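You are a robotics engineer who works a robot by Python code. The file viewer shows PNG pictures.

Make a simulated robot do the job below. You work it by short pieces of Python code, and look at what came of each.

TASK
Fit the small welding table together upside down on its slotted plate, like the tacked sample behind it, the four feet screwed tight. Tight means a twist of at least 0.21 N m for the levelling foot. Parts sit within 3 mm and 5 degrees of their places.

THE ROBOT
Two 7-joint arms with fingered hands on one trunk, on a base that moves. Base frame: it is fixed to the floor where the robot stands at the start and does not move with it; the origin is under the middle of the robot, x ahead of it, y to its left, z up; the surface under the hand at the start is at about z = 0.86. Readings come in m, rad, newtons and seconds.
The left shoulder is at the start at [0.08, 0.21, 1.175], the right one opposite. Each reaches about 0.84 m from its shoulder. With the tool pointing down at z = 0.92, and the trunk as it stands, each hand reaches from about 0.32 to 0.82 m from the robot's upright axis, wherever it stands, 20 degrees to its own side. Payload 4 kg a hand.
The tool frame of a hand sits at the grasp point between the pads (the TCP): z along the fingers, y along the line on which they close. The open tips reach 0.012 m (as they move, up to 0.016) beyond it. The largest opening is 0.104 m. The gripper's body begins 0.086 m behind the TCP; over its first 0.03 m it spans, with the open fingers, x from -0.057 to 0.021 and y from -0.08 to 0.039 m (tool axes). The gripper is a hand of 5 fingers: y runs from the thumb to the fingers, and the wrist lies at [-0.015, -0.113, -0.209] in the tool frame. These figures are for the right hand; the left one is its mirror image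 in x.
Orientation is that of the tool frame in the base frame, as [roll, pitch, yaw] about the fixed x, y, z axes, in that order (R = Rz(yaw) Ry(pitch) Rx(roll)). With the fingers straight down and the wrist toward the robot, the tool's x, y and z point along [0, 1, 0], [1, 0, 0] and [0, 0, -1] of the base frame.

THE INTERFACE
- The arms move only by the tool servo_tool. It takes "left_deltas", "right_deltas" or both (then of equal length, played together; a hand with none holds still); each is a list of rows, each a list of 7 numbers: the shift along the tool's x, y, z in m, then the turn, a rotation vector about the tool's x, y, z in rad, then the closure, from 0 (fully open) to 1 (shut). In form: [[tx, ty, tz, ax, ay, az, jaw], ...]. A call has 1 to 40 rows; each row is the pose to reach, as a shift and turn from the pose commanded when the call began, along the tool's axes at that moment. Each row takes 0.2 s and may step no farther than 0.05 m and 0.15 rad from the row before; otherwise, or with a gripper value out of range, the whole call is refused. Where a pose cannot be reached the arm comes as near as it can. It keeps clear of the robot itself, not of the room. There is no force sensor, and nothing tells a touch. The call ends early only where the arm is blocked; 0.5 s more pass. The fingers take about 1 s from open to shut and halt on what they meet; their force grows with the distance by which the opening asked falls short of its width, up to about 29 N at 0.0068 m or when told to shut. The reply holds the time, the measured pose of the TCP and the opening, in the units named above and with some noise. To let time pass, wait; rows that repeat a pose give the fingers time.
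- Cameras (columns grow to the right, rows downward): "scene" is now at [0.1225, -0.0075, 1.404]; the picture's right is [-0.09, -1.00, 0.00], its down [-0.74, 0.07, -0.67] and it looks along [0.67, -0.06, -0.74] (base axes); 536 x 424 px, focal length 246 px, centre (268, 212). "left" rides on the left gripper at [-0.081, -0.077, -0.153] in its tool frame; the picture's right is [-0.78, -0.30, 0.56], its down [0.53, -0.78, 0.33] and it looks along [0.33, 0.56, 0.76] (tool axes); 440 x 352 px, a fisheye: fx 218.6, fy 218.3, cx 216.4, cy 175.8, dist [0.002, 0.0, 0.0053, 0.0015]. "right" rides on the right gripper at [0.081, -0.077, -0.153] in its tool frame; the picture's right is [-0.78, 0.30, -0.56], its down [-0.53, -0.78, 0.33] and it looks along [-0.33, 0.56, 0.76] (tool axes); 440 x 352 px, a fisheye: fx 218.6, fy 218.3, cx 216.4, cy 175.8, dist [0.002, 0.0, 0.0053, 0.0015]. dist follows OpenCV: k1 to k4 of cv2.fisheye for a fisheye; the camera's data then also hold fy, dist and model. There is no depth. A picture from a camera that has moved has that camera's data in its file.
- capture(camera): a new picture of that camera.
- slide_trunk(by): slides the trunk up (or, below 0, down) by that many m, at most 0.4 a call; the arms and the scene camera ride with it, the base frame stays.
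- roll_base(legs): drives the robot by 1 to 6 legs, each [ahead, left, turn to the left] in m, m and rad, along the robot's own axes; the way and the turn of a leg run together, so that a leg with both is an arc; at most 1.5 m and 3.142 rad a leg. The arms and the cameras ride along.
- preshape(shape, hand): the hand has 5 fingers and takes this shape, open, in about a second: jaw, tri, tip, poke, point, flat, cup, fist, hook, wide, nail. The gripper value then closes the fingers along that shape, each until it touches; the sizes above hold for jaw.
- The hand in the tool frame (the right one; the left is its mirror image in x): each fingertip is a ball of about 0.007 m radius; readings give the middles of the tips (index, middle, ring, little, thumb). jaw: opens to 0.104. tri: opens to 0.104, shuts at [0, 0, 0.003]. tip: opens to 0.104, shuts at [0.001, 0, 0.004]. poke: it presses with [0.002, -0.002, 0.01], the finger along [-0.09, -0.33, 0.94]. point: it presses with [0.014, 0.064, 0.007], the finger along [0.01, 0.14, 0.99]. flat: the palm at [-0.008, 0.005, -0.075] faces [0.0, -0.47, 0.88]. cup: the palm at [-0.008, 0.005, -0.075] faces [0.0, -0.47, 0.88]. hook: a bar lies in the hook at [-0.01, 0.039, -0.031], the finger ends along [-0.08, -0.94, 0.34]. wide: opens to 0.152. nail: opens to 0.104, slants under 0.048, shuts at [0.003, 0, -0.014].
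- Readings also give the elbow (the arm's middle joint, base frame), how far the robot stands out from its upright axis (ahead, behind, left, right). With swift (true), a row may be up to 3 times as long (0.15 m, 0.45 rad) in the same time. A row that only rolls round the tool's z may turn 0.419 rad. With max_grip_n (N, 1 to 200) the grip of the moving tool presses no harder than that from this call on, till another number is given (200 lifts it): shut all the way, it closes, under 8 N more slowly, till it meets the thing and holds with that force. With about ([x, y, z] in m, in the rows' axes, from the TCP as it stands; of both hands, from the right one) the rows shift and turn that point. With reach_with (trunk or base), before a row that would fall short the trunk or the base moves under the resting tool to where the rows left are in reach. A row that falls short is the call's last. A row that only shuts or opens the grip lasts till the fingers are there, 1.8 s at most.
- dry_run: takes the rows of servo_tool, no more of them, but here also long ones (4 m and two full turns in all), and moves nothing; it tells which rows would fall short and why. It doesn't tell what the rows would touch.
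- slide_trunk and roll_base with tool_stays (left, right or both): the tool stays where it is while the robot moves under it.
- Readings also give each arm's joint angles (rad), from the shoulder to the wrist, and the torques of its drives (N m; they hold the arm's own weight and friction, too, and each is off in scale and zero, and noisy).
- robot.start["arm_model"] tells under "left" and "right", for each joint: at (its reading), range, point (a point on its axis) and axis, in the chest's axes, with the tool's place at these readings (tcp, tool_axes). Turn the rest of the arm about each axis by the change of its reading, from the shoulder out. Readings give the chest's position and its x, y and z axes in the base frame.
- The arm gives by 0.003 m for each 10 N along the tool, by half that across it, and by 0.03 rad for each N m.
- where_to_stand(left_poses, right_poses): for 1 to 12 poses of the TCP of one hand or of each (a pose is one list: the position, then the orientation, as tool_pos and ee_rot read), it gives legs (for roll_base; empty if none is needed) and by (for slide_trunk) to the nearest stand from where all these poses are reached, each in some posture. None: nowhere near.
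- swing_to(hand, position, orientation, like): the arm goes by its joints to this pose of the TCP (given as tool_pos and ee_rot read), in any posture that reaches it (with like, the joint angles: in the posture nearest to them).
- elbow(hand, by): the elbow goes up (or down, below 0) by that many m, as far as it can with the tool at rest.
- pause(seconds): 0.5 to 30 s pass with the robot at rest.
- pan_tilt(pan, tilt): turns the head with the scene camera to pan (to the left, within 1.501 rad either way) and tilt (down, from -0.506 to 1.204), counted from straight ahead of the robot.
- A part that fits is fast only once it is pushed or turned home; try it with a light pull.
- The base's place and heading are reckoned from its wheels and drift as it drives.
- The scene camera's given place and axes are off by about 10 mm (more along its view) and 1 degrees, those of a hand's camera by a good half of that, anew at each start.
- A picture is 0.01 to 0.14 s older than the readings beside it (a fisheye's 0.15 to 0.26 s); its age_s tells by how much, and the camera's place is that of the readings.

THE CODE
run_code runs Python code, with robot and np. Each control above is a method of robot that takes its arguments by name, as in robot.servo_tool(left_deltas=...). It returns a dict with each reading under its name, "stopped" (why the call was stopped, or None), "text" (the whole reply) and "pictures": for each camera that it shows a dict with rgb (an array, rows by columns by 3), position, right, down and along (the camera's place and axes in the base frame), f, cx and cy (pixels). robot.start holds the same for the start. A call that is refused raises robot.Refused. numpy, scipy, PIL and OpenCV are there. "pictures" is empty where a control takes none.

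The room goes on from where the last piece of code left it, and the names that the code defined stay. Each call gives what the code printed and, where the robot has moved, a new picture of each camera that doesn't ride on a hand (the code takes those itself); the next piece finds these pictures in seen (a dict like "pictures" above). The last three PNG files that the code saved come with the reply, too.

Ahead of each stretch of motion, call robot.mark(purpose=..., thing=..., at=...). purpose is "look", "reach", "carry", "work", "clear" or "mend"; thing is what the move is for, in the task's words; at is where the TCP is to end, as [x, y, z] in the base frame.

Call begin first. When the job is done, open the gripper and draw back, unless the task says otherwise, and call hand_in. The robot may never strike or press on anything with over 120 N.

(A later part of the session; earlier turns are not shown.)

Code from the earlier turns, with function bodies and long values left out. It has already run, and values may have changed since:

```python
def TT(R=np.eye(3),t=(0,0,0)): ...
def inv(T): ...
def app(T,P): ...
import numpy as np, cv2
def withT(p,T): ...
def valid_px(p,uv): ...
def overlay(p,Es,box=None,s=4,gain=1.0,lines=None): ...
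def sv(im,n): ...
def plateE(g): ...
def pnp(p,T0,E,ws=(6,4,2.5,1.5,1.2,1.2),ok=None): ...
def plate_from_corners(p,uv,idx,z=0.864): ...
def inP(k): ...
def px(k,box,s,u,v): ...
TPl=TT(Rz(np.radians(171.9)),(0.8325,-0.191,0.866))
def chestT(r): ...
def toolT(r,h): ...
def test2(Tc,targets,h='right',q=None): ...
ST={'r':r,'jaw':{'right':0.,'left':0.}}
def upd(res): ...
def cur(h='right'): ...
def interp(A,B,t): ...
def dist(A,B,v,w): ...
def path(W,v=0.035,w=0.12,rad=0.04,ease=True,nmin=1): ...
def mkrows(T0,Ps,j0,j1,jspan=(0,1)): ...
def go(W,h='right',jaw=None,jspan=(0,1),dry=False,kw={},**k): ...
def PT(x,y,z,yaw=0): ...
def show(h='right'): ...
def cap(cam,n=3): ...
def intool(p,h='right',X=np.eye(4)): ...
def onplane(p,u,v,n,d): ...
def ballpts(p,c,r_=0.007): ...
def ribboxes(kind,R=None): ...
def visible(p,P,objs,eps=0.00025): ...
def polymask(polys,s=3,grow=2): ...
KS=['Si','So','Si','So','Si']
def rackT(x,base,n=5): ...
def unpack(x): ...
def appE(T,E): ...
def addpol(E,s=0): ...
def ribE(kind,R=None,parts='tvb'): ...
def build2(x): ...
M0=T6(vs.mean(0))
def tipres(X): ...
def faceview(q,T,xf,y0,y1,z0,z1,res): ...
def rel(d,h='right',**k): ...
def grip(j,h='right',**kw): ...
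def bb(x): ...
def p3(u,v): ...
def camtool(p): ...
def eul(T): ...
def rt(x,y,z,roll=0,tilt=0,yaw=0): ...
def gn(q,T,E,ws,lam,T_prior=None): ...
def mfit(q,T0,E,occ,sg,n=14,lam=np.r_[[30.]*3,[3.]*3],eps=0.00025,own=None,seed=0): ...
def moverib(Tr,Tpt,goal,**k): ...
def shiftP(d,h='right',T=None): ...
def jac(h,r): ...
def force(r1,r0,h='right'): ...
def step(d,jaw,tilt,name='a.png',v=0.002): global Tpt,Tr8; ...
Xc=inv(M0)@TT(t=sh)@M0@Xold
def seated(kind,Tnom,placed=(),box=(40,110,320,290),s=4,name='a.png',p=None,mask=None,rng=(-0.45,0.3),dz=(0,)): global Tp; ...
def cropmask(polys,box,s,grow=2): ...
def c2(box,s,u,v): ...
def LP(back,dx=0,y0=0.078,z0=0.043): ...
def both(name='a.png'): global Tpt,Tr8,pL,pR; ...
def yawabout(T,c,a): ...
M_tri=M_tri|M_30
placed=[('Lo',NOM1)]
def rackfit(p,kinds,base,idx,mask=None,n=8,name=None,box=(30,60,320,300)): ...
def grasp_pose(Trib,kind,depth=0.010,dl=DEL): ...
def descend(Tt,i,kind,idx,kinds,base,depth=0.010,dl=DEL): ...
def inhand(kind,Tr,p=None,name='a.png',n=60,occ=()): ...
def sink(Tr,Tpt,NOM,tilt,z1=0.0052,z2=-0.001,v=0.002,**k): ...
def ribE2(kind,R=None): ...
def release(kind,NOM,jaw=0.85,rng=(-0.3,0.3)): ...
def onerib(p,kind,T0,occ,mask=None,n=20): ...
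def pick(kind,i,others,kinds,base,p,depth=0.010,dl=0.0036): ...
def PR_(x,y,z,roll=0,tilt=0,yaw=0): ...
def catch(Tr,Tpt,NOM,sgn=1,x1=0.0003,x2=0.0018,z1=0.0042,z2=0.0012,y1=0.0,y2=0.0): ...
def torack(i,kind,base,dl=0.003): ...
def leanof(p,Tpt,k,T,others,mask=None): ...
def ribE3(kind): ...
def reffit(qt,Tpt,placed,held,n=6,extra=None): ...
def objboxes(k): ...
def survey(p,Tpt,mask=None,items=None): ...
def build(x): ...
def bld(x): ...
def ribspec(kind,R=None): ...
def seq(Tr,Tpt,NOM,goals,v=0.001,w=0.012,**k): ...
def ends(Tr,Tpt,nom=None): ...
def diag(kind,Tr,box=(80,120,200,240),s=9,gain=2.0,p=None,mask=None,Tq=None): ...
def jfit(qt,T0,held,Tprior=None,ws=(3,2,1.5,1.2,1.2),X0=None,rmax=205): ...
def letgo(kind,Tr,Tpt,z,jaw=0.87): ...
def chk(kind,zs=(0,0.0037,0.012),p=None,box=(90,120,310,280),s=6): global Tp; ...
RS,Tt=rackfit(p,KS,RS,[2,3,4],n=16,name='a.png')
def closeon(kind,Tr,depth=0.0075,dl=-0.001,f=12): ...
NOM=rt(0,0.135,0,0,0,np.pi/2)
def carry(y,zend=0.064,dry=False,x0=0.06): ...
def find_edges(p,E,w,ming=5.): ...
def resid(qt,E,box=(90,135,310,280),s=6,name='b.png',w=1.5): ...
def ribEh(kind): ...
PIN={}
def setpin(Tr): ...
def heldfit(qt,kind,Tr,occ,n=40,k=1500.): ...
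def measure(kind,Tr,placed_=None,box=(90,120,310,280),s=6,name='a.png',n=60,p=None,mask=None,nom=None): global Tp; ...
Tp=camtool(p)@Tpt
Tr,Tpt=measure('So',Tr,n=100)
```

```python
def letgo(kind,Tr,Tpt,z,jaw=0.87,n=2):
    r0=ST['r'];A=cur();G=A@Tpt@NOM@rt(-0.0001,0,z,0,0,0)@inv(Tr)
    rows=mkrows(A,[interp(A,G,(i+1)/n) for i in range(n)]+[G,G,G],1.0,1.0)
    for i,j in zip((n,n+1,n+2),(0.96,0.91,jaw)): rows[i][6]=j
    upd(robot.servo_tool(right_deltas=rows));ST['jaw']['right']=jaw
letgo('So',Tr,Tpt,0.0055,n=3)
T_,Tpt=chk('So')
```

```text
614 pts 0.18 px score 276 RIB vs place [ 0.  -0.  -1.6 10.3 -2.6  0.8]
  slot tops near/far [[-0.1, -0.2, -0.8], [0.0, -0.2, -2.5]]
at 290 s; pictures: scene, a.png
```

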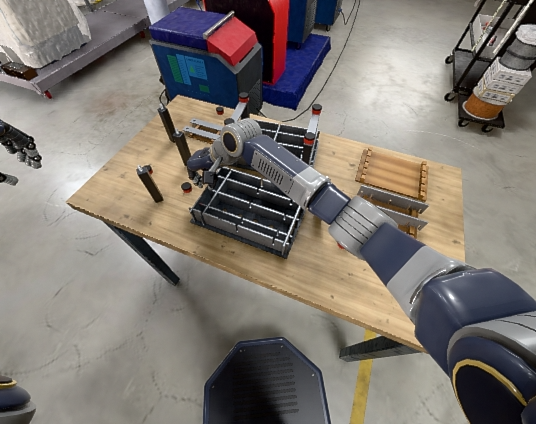

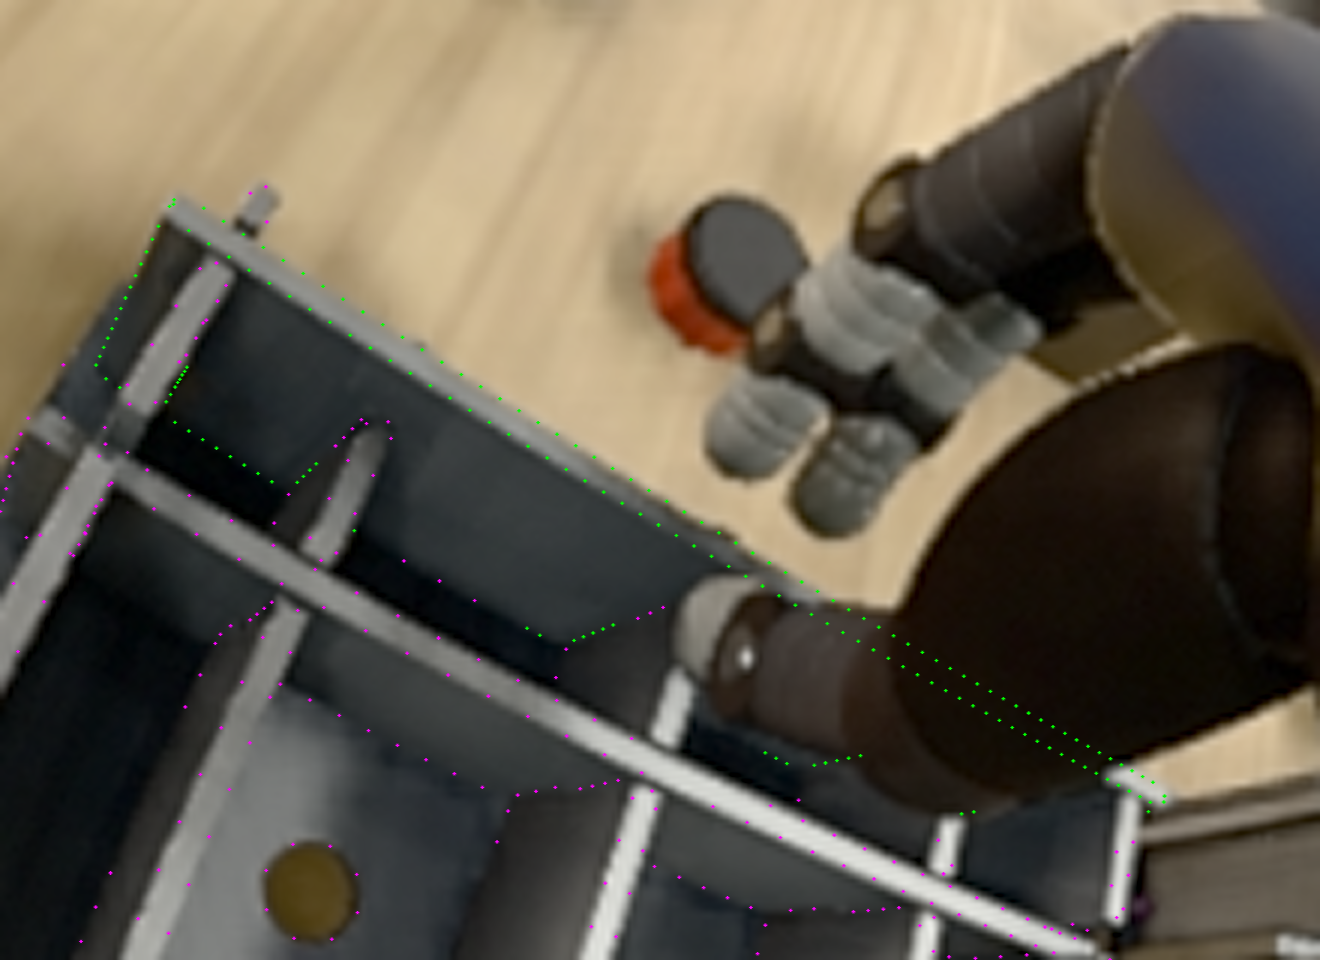

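```python
placed.append(('So',NOM@rt(-0.0001,0,0)))
G=torack(2,'Si',RS,dl=-0.001)
robot.mark(purpose='reach',thing='low cross rib',at=list(map(float,G[:3,3])))
W=[shiftP([0,0,0.04]),PT(-0.02,-0.17,0.165,1.05),PT(0.08,-0.345,0.155,0.2),shiftP([0,0,0.04],T=G)]
t_=go(W,dry=True,v=0.045,w=0.14,rad=[0.02,0.06,0.05]);print(t_[:60])
go(W,jaw=0.80,jspan=(0.2,0.7),v=0.045,w=0.14,rad=[0.02,0.06,0.05]);show()
p=cap('right',3)
RS,Tt=rackfit(p,KS,RS,[2,4],n=16,name='a.png')
```

```text
every row is in reach
right fingertips at the last pose, as 
right P: [ 121.  -380.1   85.7] rpy [-0.17  0.03 -0.51] open 21.2 q [ 1.09  0.34 -0.73  1.88  0.12 -1.5   0.21] tau [ 0.8  7.2 -0.4  6.4 -0.3  0.9  0.1] elbow [-0.23 -0.46  0.12] t 294.4
rack 145 pts 0.12 px score 762 [  58.7 -377.2   11.3    5.6    4.6   -9. ]
at 294 s; pictures: scene, a.png
```

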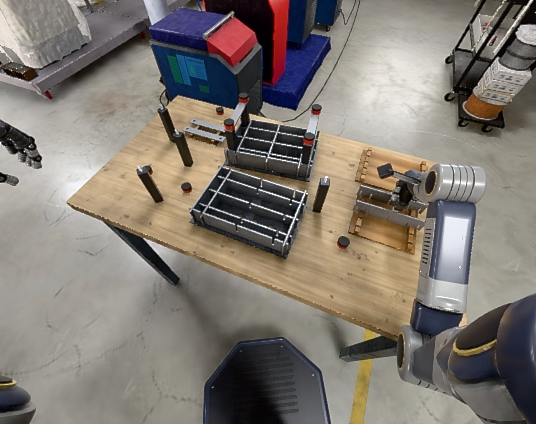

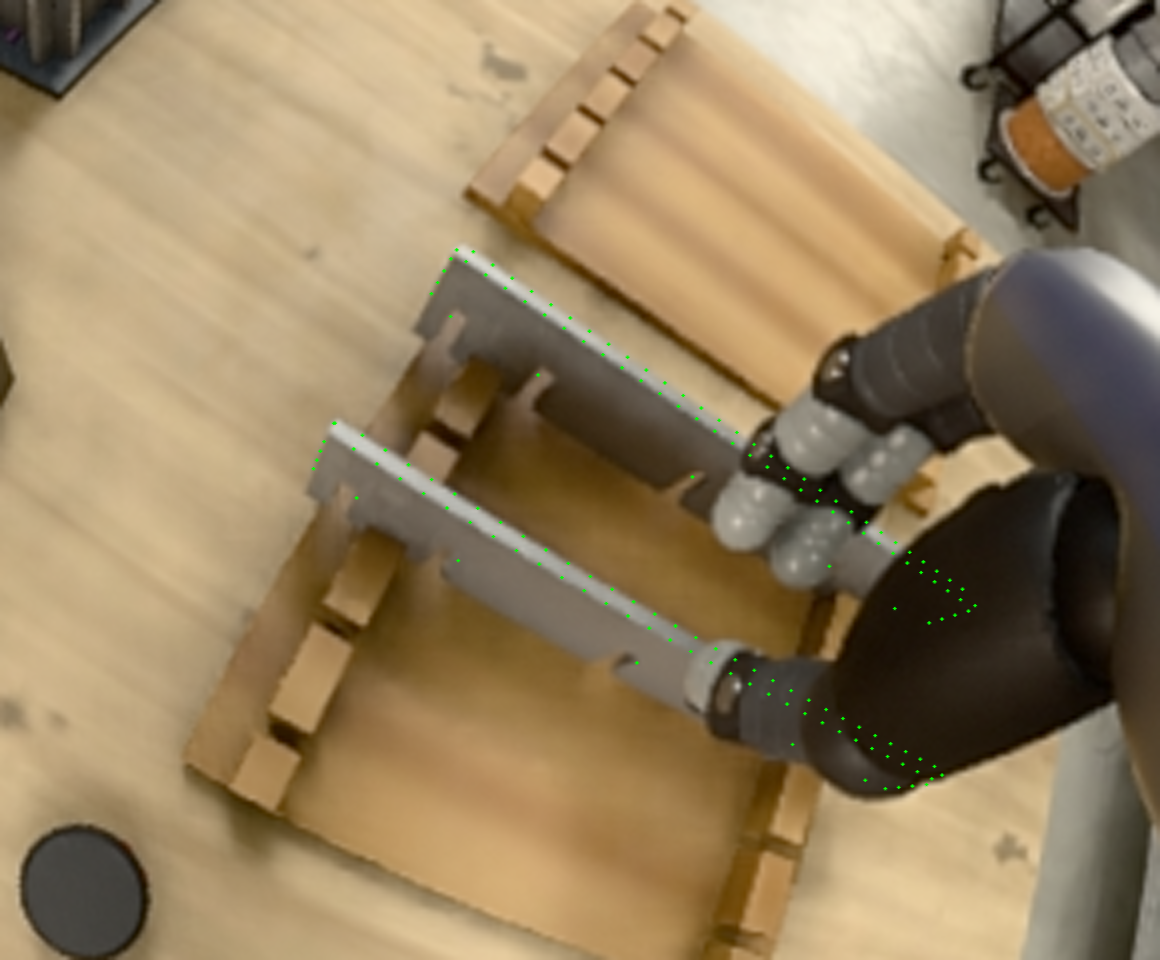

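```python
Tr=pick('Si',2,[4],KS,RS,p,depth=0.0075,dl=-0.001)
g=grasp_pose(Tr,'Si',0.0075,-0.001)
if np.abs(g[:3,3]).max()<0.003:
    Tr=closeon('Si',Tr)
    robot.mark(purpose='carry',thing='low cross rib',at=list(map(float,app(Tp,np.array([0,0.0,0.055])))))
    go([shiftP([0,0,0.012]),shiftP([0,0,0.06])],v=0.02,rad=0.005);show()
    Tr=inhand('Si',Tr,n=60);setpin(Tr);print(PIN)
```

```text
rib 82 pts 0.12 px score 430 [-0.2 -0.1  0.9 -0.1 -4.2 -0.2]
rib 73 pts 0.18 px score 391 [ 0.5 -0.4 -1.4  0.  -3.5 -1. ]
left to go [ 0.1  0.4  1.5 -6.8  9.1  1.4]
right P: [ 119.2 -380.    50.9] rpy [-0.17  0.15 -0.51] open 21.2 q [ 1.11  0.26 -0.73  1.83  0.07 -1.38  0.17] tau [ 0.5  5.8 -1.   6.  -0.3  1.   0. ] elbow [-0.25 -0.45  0.12] t 295.6
right P: [ 119.2 -381.2  111.7] rpy [-0.17  0.15 -0.51] open 0.0 q [ 1.08  0.41 -0.72  1.92  0.15 -1.58  0.24] tau [ 0.4  8.6 -0.2  6.3 -0.4  1.2  0.2] elbow [-0.22 -0.47  0.13] t 298.8
191 pts 0.17 px score 834 in hand [ -0.5   3.8   6.9  45.2  18.2 -54.6] tips [[9.8, 7.1, 4.0], [-8.3, 7.0, 5.3], [0.4, -6.7, 3.9]] open 0.0
{'c': array([ 0.0001, -0.002 ,  0.0382])}
at 299 s; pictures: scene, a.png
```

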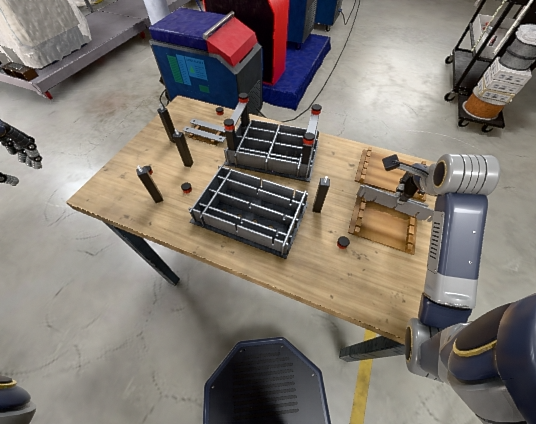

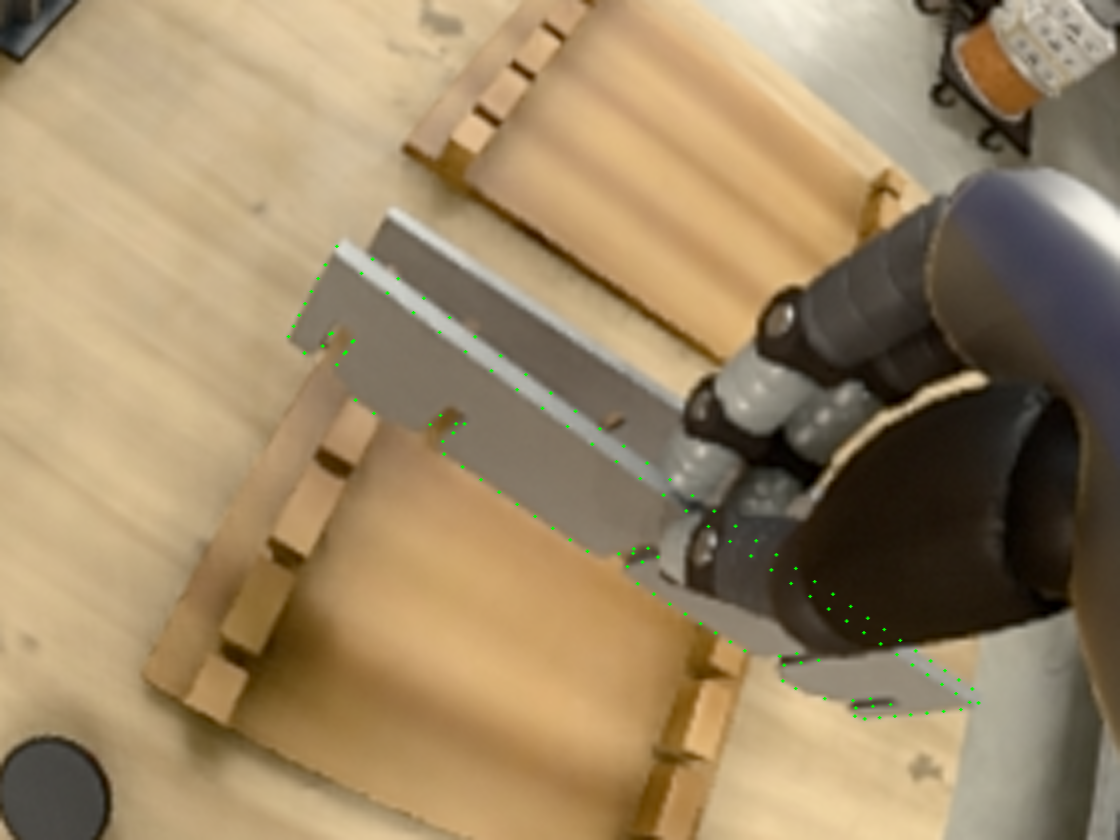

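```python
NOM=rt(0,0.0,0,0,0,np.pi/2)
t_=carry(0.0,zend=0.067,dry=True,x0=0.085);print(t_[:100])
if t_.startswith('every'):
    carry(0.0,zend=0.067,x0=0.085);show()
    Tr,Tpt=measure('Si',Tr,n=100)
```

```text
every row is in reach
right fingertips at the last pose, as now bent (base frame): [[0.846, -0.193, 
off target (tool axes) [-0.0027  0.0003  0.0002  0.0022 -0.005   0.0066]
right P: [ -3.8  -7.  114. ] rpy [-2.75 -0.78 92.06] open 0.0 q [ 0.31  0.79 -0.87  1.5   0.87 -1.36 -0.43] tau [ 0.7 11.9  2.4  6.6  0.6  1.2  0. ] elbow [-0.09 -0.38  0.19] t 303.5
274 pts 0.20 px score 1277 | 1301 pts 0.22 px | in hand [ -0.7   4.1   6.9  48.   26.4 -52.2] plate [ -6.   -7.5   6.2  -0.2   2.5 -14.4] 
  RIB vs place [ 1.4  2.1 68.3  0.4  7.6 -0.6] tips [[9.8, 7.1, 4.0], [-7.9, 7.0, 5.1], [0.4, -6.7, 3.9]]
  long ribs at the crossing (toward me, left): [(0.1, -0.2), (0.4, -0.3), (0.2, -0.1), (0.3, -0.3), (-0.0, -0.1)]
  slot tops near/far [[1.7, 2.1, 68.3], [1.6, 2.1, 68.2]]
at 303 s; pictures: scene, a.png
```

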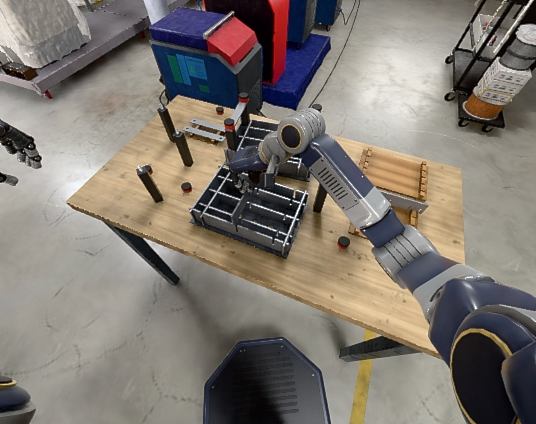

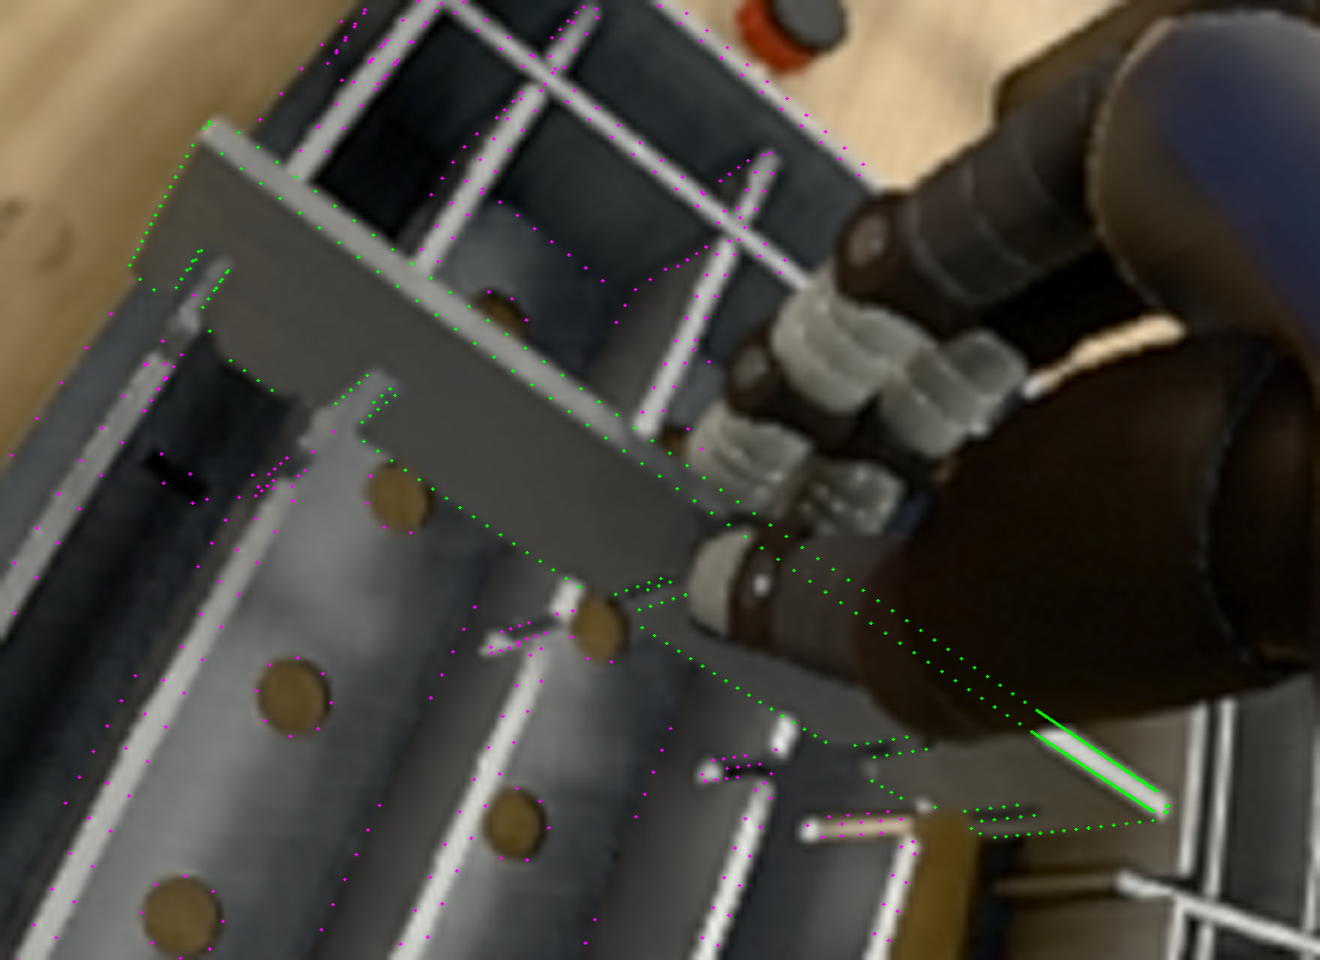

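```python
seq(Tr,Tpt,NOM,[(-0.0002,0.0,0.061,0.0,0.003,0.0),(-0.0002,0.0,0.038,0.0,0.003,0.0)],v=0.0045,w=0.02)
Tr,Tpt=measure('Si',Tr,n=80)
```

```text
asked [-0.5 -2.4 30.3 -4.6 -0.6 -0.4] got [-1.1 -3.  30.2 -7.1  7.  -1.9] F [ 0.5  1.3 -2. ]
267 pts 0.21 px score 1237 | 1122 pts 0.23 px | in hand [ -0.8   3.9   7.   44.3  25.  -54.5] plate [ -5.3  -7.4   4.   -1.8   1.9 -14.2] 
  RIB vs place [-0.6  0.  39.2  0.5 -0.6 -2.9] tips [[9.8, 7.1, 4.0], [-7.9, 7.0, 5.1], [0.4, -6.7, 3.9]]
  long ribs at the crossing (toward me, left): [(0.2, -0.2), (0.4, -0.3), (0.2, -0.1), (0.2, -0.2), (-0.1, -0.1)]
  slot tops near/far [[-0.4, 0.0, 39.3], [-0.9, 0.0, 39.2]]
at 306 s; pictures: scene, a.png
```

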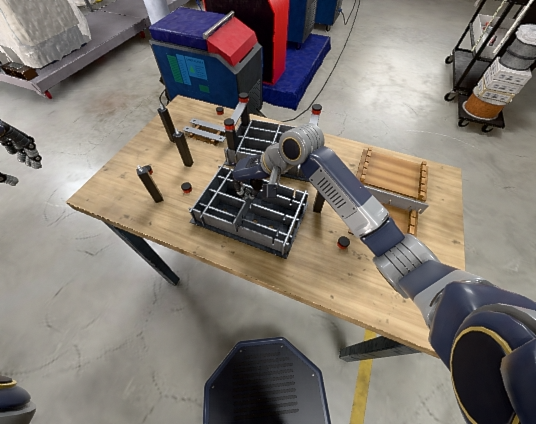

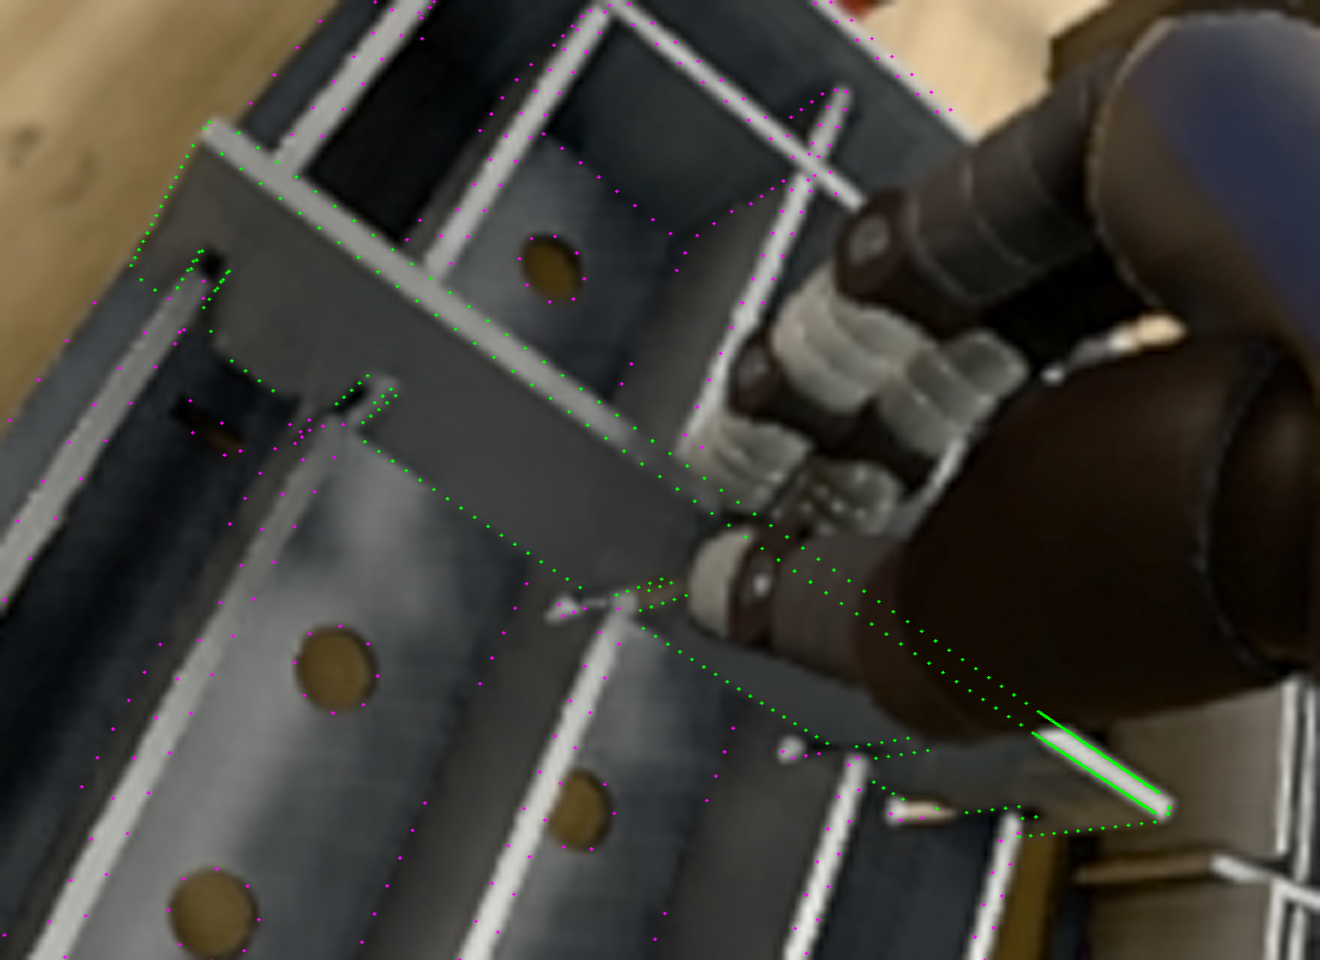

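```python
seq(Tr,Tpt,NOM,[(-0.0002,0.0,0.036,0.0,0.0,0.0),(-0.0002,0.0,0.0295,0.0,0.0,0.0)],v=0.0025,w=0.012)
Tr,Tpt=measure('Si',Tr,n=80)
```

```text
asked [ 0.4  0.2  9.7  0.5 -0.4 -2.9] got [ 0.8  1.   9.   0.  -0.  -0. ] F [-0.1  0.7 -0.4]
251 pts 0.25 px score 1146 | 1063 pts 0.23 px | in hand [ -0.7   4.3   7.   54.9  23.9 -51.5] plate [ -6.7  -6.6   3.5  -1.2   3.9 -14.3] 
  RIB vs place [-0.1 -0.2 30.2  9.  -1.4  0.2] tips [[9.8, 7.1, 4.0], [-7.9, 7.0, 5.1], [0.4, -6.7, 3.9]]
  long ribs at the crossing (toward me, left): [(0.3, -0.1), (0.5, -0.3), (0.2, -0.2), (0.1, -0.2), (-0.3, -0.2)]
  slot tops near/far [[-0.1, -0.4, 30.9], [-0.1, -0.4, 29.4]]
at 307 s; pictures: scene, a.png
```

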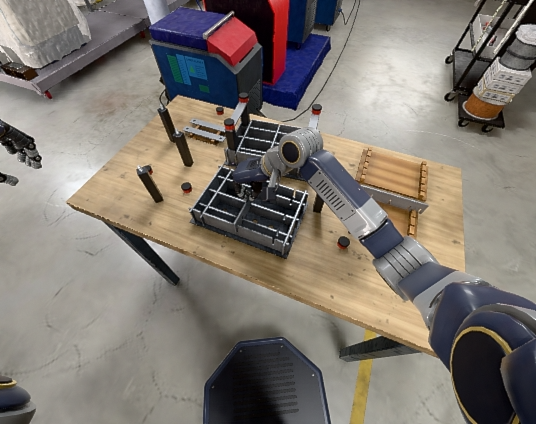

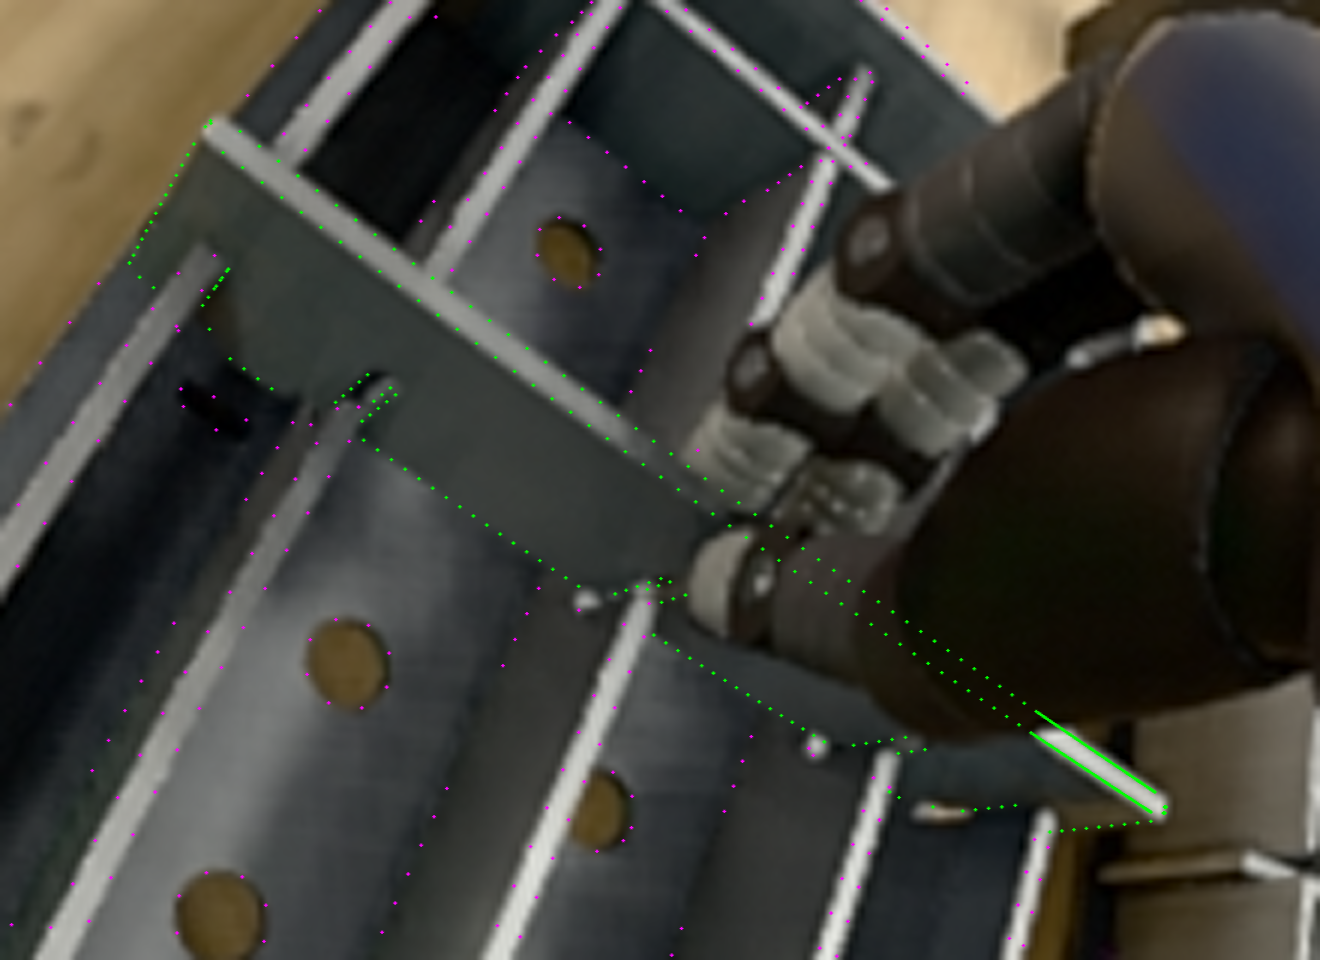

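```python
seq(Tr,Tpt,NOM,[(-0.0001,0.0002,0.025,0.0,0.0,0.0),(-0.0001,0.0002,0.0148,0.0,0.0,0.0)],v=0.003,w=0.012)
Tr,Tpt=measure('Si',Tr,n=60)
D=inv(Tpt@NOM)@Tr
if D[2,3]+abs(D[2,1])*0.085<0.0205:
    go([cur()],jaw=0.87,nmin=3);T_,Tpt=chk('Si')
```

```text
asked [ 1.5 -0.3 15.3  1.8 -9.  -0.1] got [ 2.6  0.3 16.2 -1.4 -7.8 -9.2] F [-0.2 -0.1 -0.6]
212 pts 0.22 px score 1035 | 1023 pts 0.22 px | in hand [ -1.    5.2   7.2  36.4  26.9 -71.7] plate [ -6.6  -8.5   2.8  -1.5   1.9 -12.9] 
  RIB vs place [  0.1   0.9  14.4 -14.7  -1.1 -11.7] tips [[8.1, 6.9, 3.5], [-7.5, 6.2, 5.3], [0.4, -6.7, 3.9]]
  long ribs at the crossing (toward me, left): [(0.3, -0.2), (0.4, -0.2), (0.1, -0.1), (0.1, -0.3), (-0.3, -0.2)]
  slot tops near/far [[1.1, 1.2, 13.2], [-0.9, 1.3, 15.7]]
993 pts 0.23 px score 380 RIB vs place [-0.1  1.   0.4  0.1 -9.  -0.9]
  slot tops near/far [[-0.2, 1.0, 0.4], [-0.4, 1.0, 0.4]]
at 311 s; pictures: scene, a.png
```

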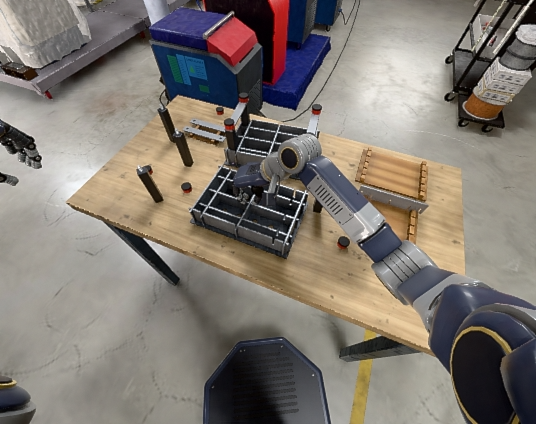

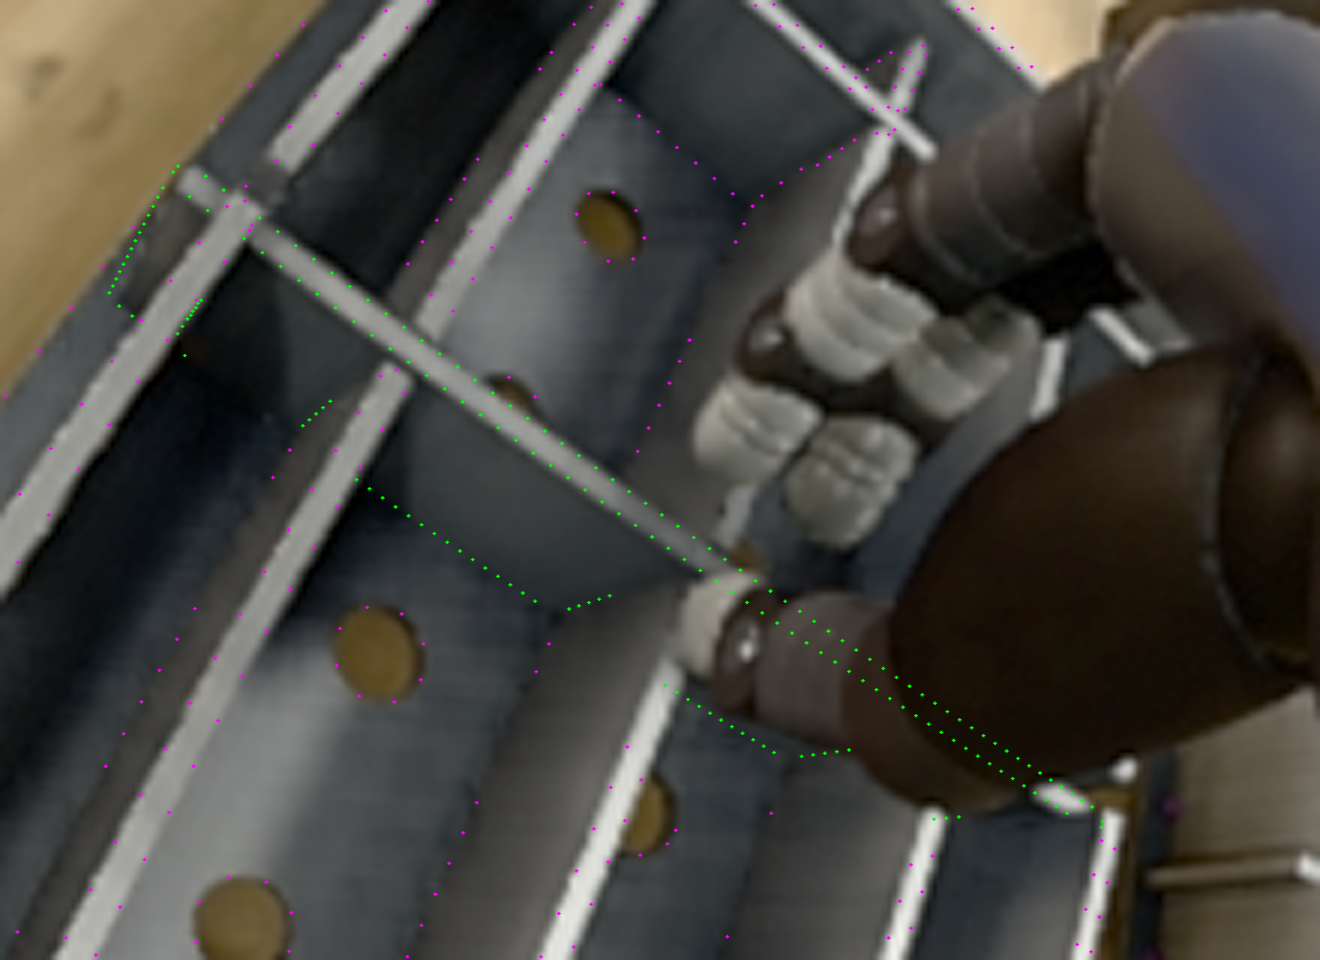

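```python
placed.append(('Si',NOM@rt(-0.0002,0,0)))
G=torack(4,'Si',RS,dl=-0.001)
robot.mark(purpose='reach',thing='low cross rib',at=list(map(float,G[:3,3])))
W=[shiftP([0,0,0.04]),PT(-0.02,-0.18,0.16,1.05),PT(0.11,-0.35,0.15,0.2),shiftP([0,0,0.04],T=G)]
t_=go(W,dry=True,v=0.045,w=0.14,rad=[0.02,0.06,0.05]);print(t_[:60])
go(W,jaw=0.80,jspan=(0.2,0.7),v=0.045,w=0.14,rad=[0.02,0.06,0.05]);show()
p=cap('right',3)
RS,Tt=rackfit(p,KS,RS,[4],n=24,name='a.png')
```

```text
every row is in reach
right fingertips at the last pose, as 
right P: [ 179.7 -378.1   90.2] rpy [-0.17 -0.21 -0.51] open 19.0 q [ 0.97  0.52 -0.65  1.67  0.17 -1.44  0.26] tau [ 0.6 10.4 -0.4  5.4 -0.4  1.   0.1] elbow [-0.18 -0.47  0.14] t 314.5
rack 78 pts 0.16 px score 384 [  64.  -373.2    1.7    5.9    4.6  -11.2]
at 315 s; pictures: scene, a.png
```

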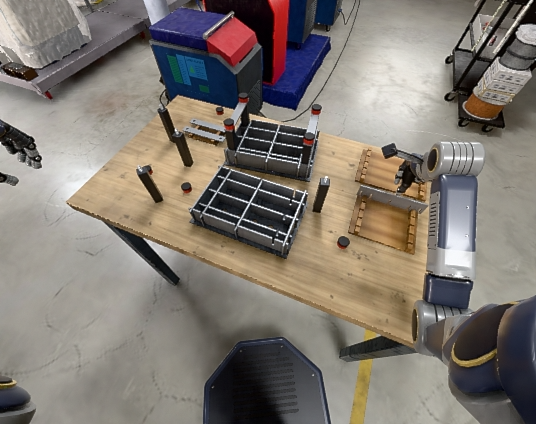

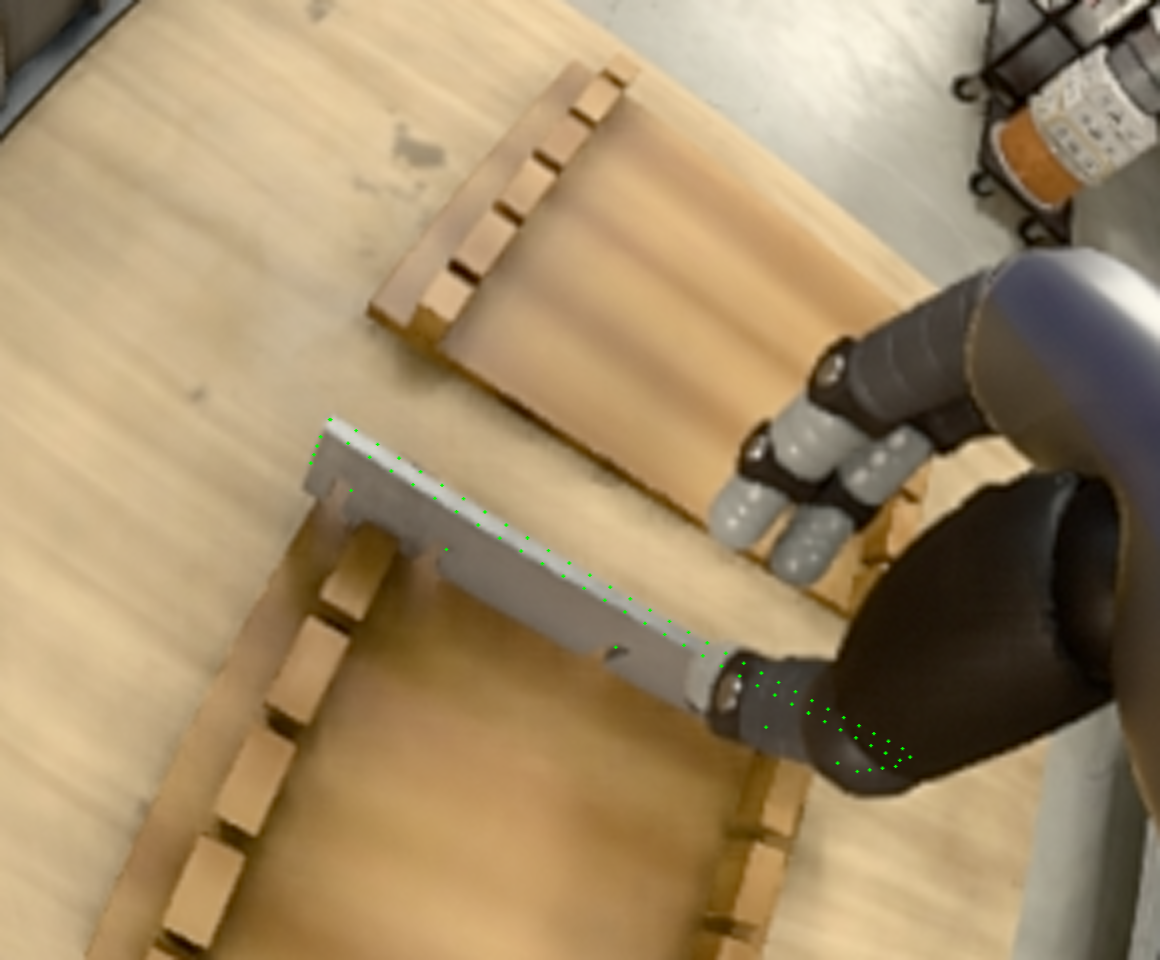

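```python
RS=TPl@rt(0.059,-0.3775,0.011,0.0045,0.0046,-0.010)
def onerib(p,kind,T0,occ,mask=None,n=20):
    p['mask']=M_tri if mask is None else mask;qt=withT(p,M0@Xc);E=ribE2(kind);E=E[(E[:,2]>0.015)|(np.abs(E[:,1])<0.06)]
    T,v,s=mfit(qt,T0,E,occ,np.r_[[0.001]*3,[0.004]*3],n=n,own=ribboxes(kind),lam=np.r_[[60.,60,300],[150.,30.,60.]]);print('rib',s,eul(inv(T0)@T))
    sv(overlay(qt,[appE(T,E)[v]],(30,60,320,300),4,gain=1.3),'a.png');return T
T=onerib(p,'Si',inv(camtool(p))@RS@TT(t=(0.12,0,0)),[]);print(eul(grasp_pose(T,'Si',0.0075,-0.001)))
```

```text
rib 120 pts 0.18 px score 514 [ 1.8  3.3 -1.1  0.2 -8.1 -0.8]
[ 2.1  2.3 40.4  1.8  5.7 -0.2]
at 315 s; pictures: a.png
```

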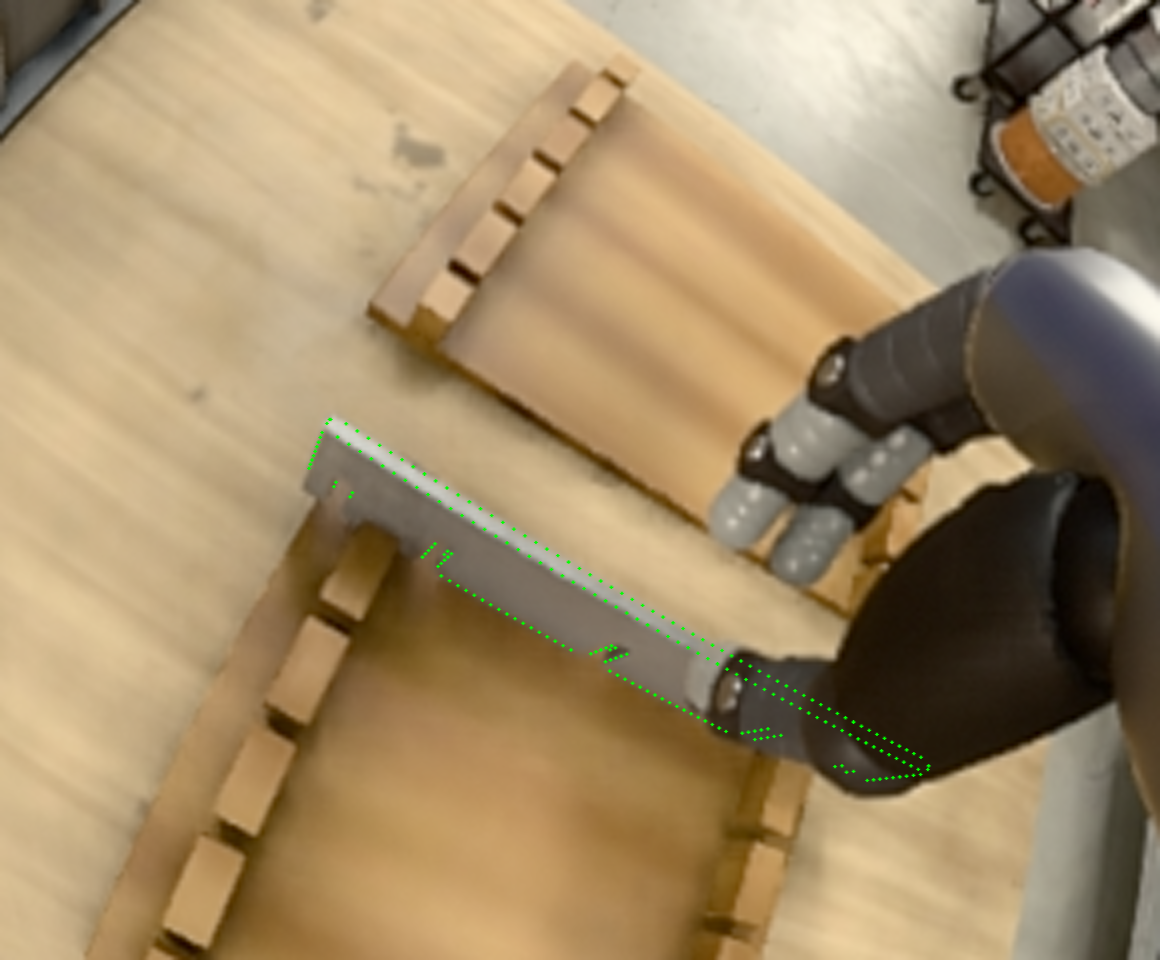

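```python
Tr=pick('Si',4,[],KS,RS,p,depth=0.0075,dl=-0.001)
g=grasp_pose(Tr,'Si',0.0075,-0.001)
if np.abs(g[:3,3]).max()<0.003:
    Tr=closeon('Si',Tr)
    robot.mark(purpose='carry',thing='low cross rib',at=list(map(float,app(Tp,np.array([0,-0.105,0.055])))))
    go([shiftP([0,0,0.012]),shiftP([0,0,0.06])],v=0.02,rad=0.005);show()
    Tr=inhand('Si',Tr,n=60);setpin(Tr);print(PIN)
```

```text
rib 120 pts 0.18 px score 514 [ 1.8  3.3 -1.1  0.2 -8.1 -0.8]
rib 95 pts 0.18 px score 416 [-0.2 -0.5  0.5 -0.5 -0.3 -1. ]
left to go [-0.9  0.2 -0.7  0.4  8.5  0.3]
right P: [ 181.4 -377.3   49.8] rpy [-0.17 -0.32 -0.51] open 19.0 q [ 0.97  0.44 -0.66  1.6   0.13 -1.31  0.24] tau [ 0.2  8.3  0.   6.2 -0.3  1.   0. ] elbow [-0.2  -0.46  0.13] t 315.8
right P: [ 181.4 -380.7  109.6] rpy [-0.23 -0.21 -0.62] open 0.8 q [ 0.96  0.57 -0.64  1.68  0.2  -1.49  0.27] tau [ 1.  11.1  0.3  6.2 -0.2  1.4  0. ] elbow [-0.17 -0.48  0.15] t 319.5
181 pts 0.20 px score 850 in hand [-2.4  1.7  8.6  5.6 53.8 20.2] tips [[8.8, 6.2, 3.2], [-8.4, 6.4, 4.0], [0.3, -7.4, 1.7]] open 0.0008
{'c': array([ 0.0004, -0.0015,  0.0364])}
at 319 s; pictures: scene, a.png
```

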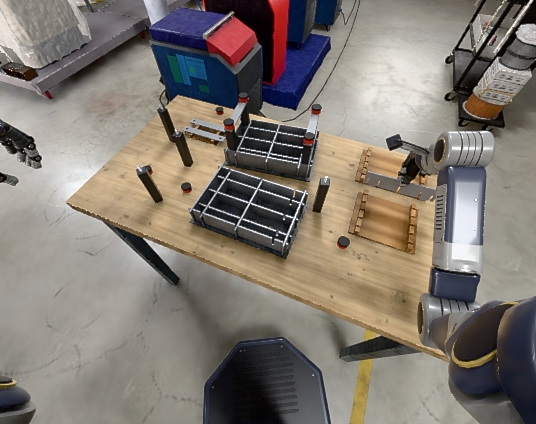

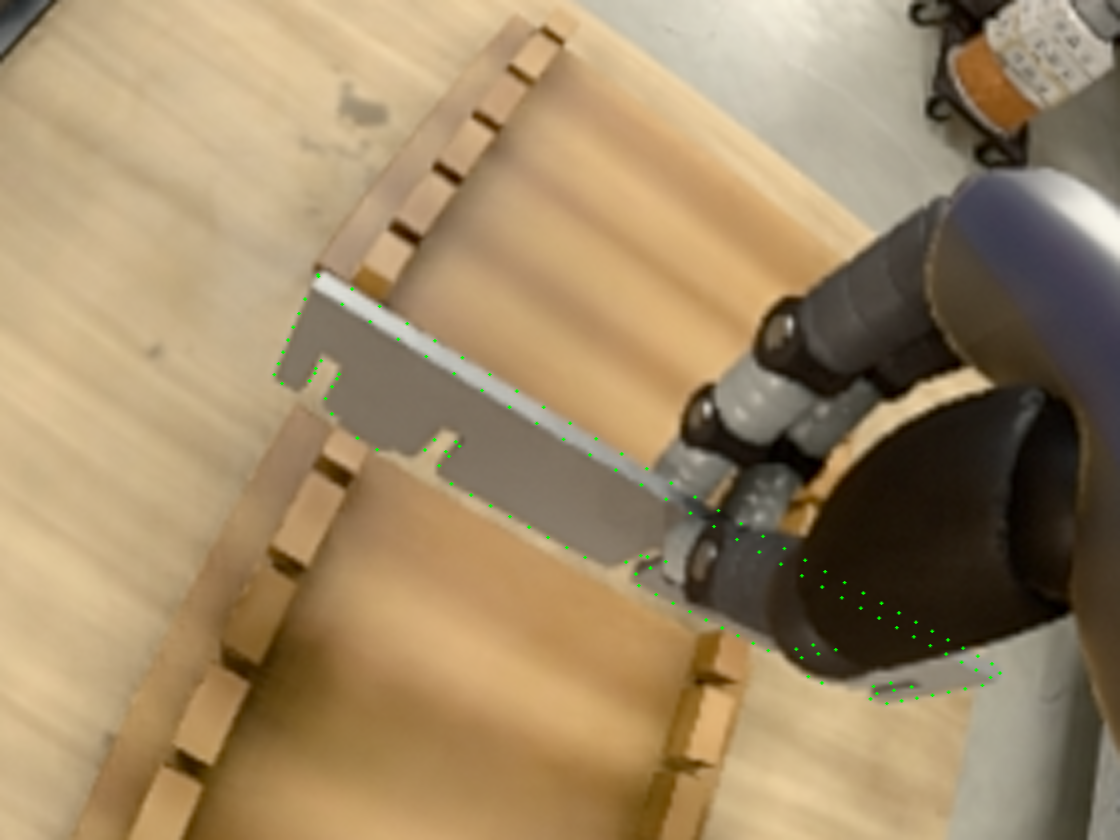

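```python
NOM=rt(0,-0.105,0,0,0,np.pi/2)
t_=carry(-0.105,zend=0.067,dry=True,x0=0.115);print(t_[:100])
if t_.startswith('every'):
    carry(-0.105,zend=0.067,x0=0.115);show()
    Tr,Tpt=measure('Si',Tr,n=100)
```

```text
every row is in reach
right fingertips at the last pose, as now bent (base frame): [[0.861, -0.089, 
off target (tool axes) [-0.0011  0.002  -0.0011 -0.0017  0.0017  0.0031]
right P: [  -5.  -111.2  111.1] rpy [-0.06 -3.07 87.9 ] open 0.8 q [ 0.64  0.56 -0.85  1.76  0.88 -1.52 -0.56] tau [0.5 9.  0.9 6.6 0.7 1.1 0.1] elbow [-0.15 -0.43  0.15] t 323.2
228 pts 0.20 px score 980 | 1631 pts 0.27 px | in hand [-3.3  1.7  8.9  9.4 75.  26.4] plate [ -5.1  -8.7   4.6  -3.7   5.9 -12.5] 
  RIB vs place [ 1.   3.6 66.8  2.7 18.9  3.7] tips [[8.8, 6.2, 3.2], [-8.4, 6.4, 4.0], [0.3, -7.4, 1.7]]
  long ribs at the crossing (toward me, left): [(0.2, -0.1), (0.5, -0.2), (0.1, 0.1), (0.2, 0.1), (-0.2, 0.3)]
  slot tops near/far [[1.1, 3.6, 67.0], [1.7, 3.6, 66.5]]
at 323 s; pictures: scene, a.png
```

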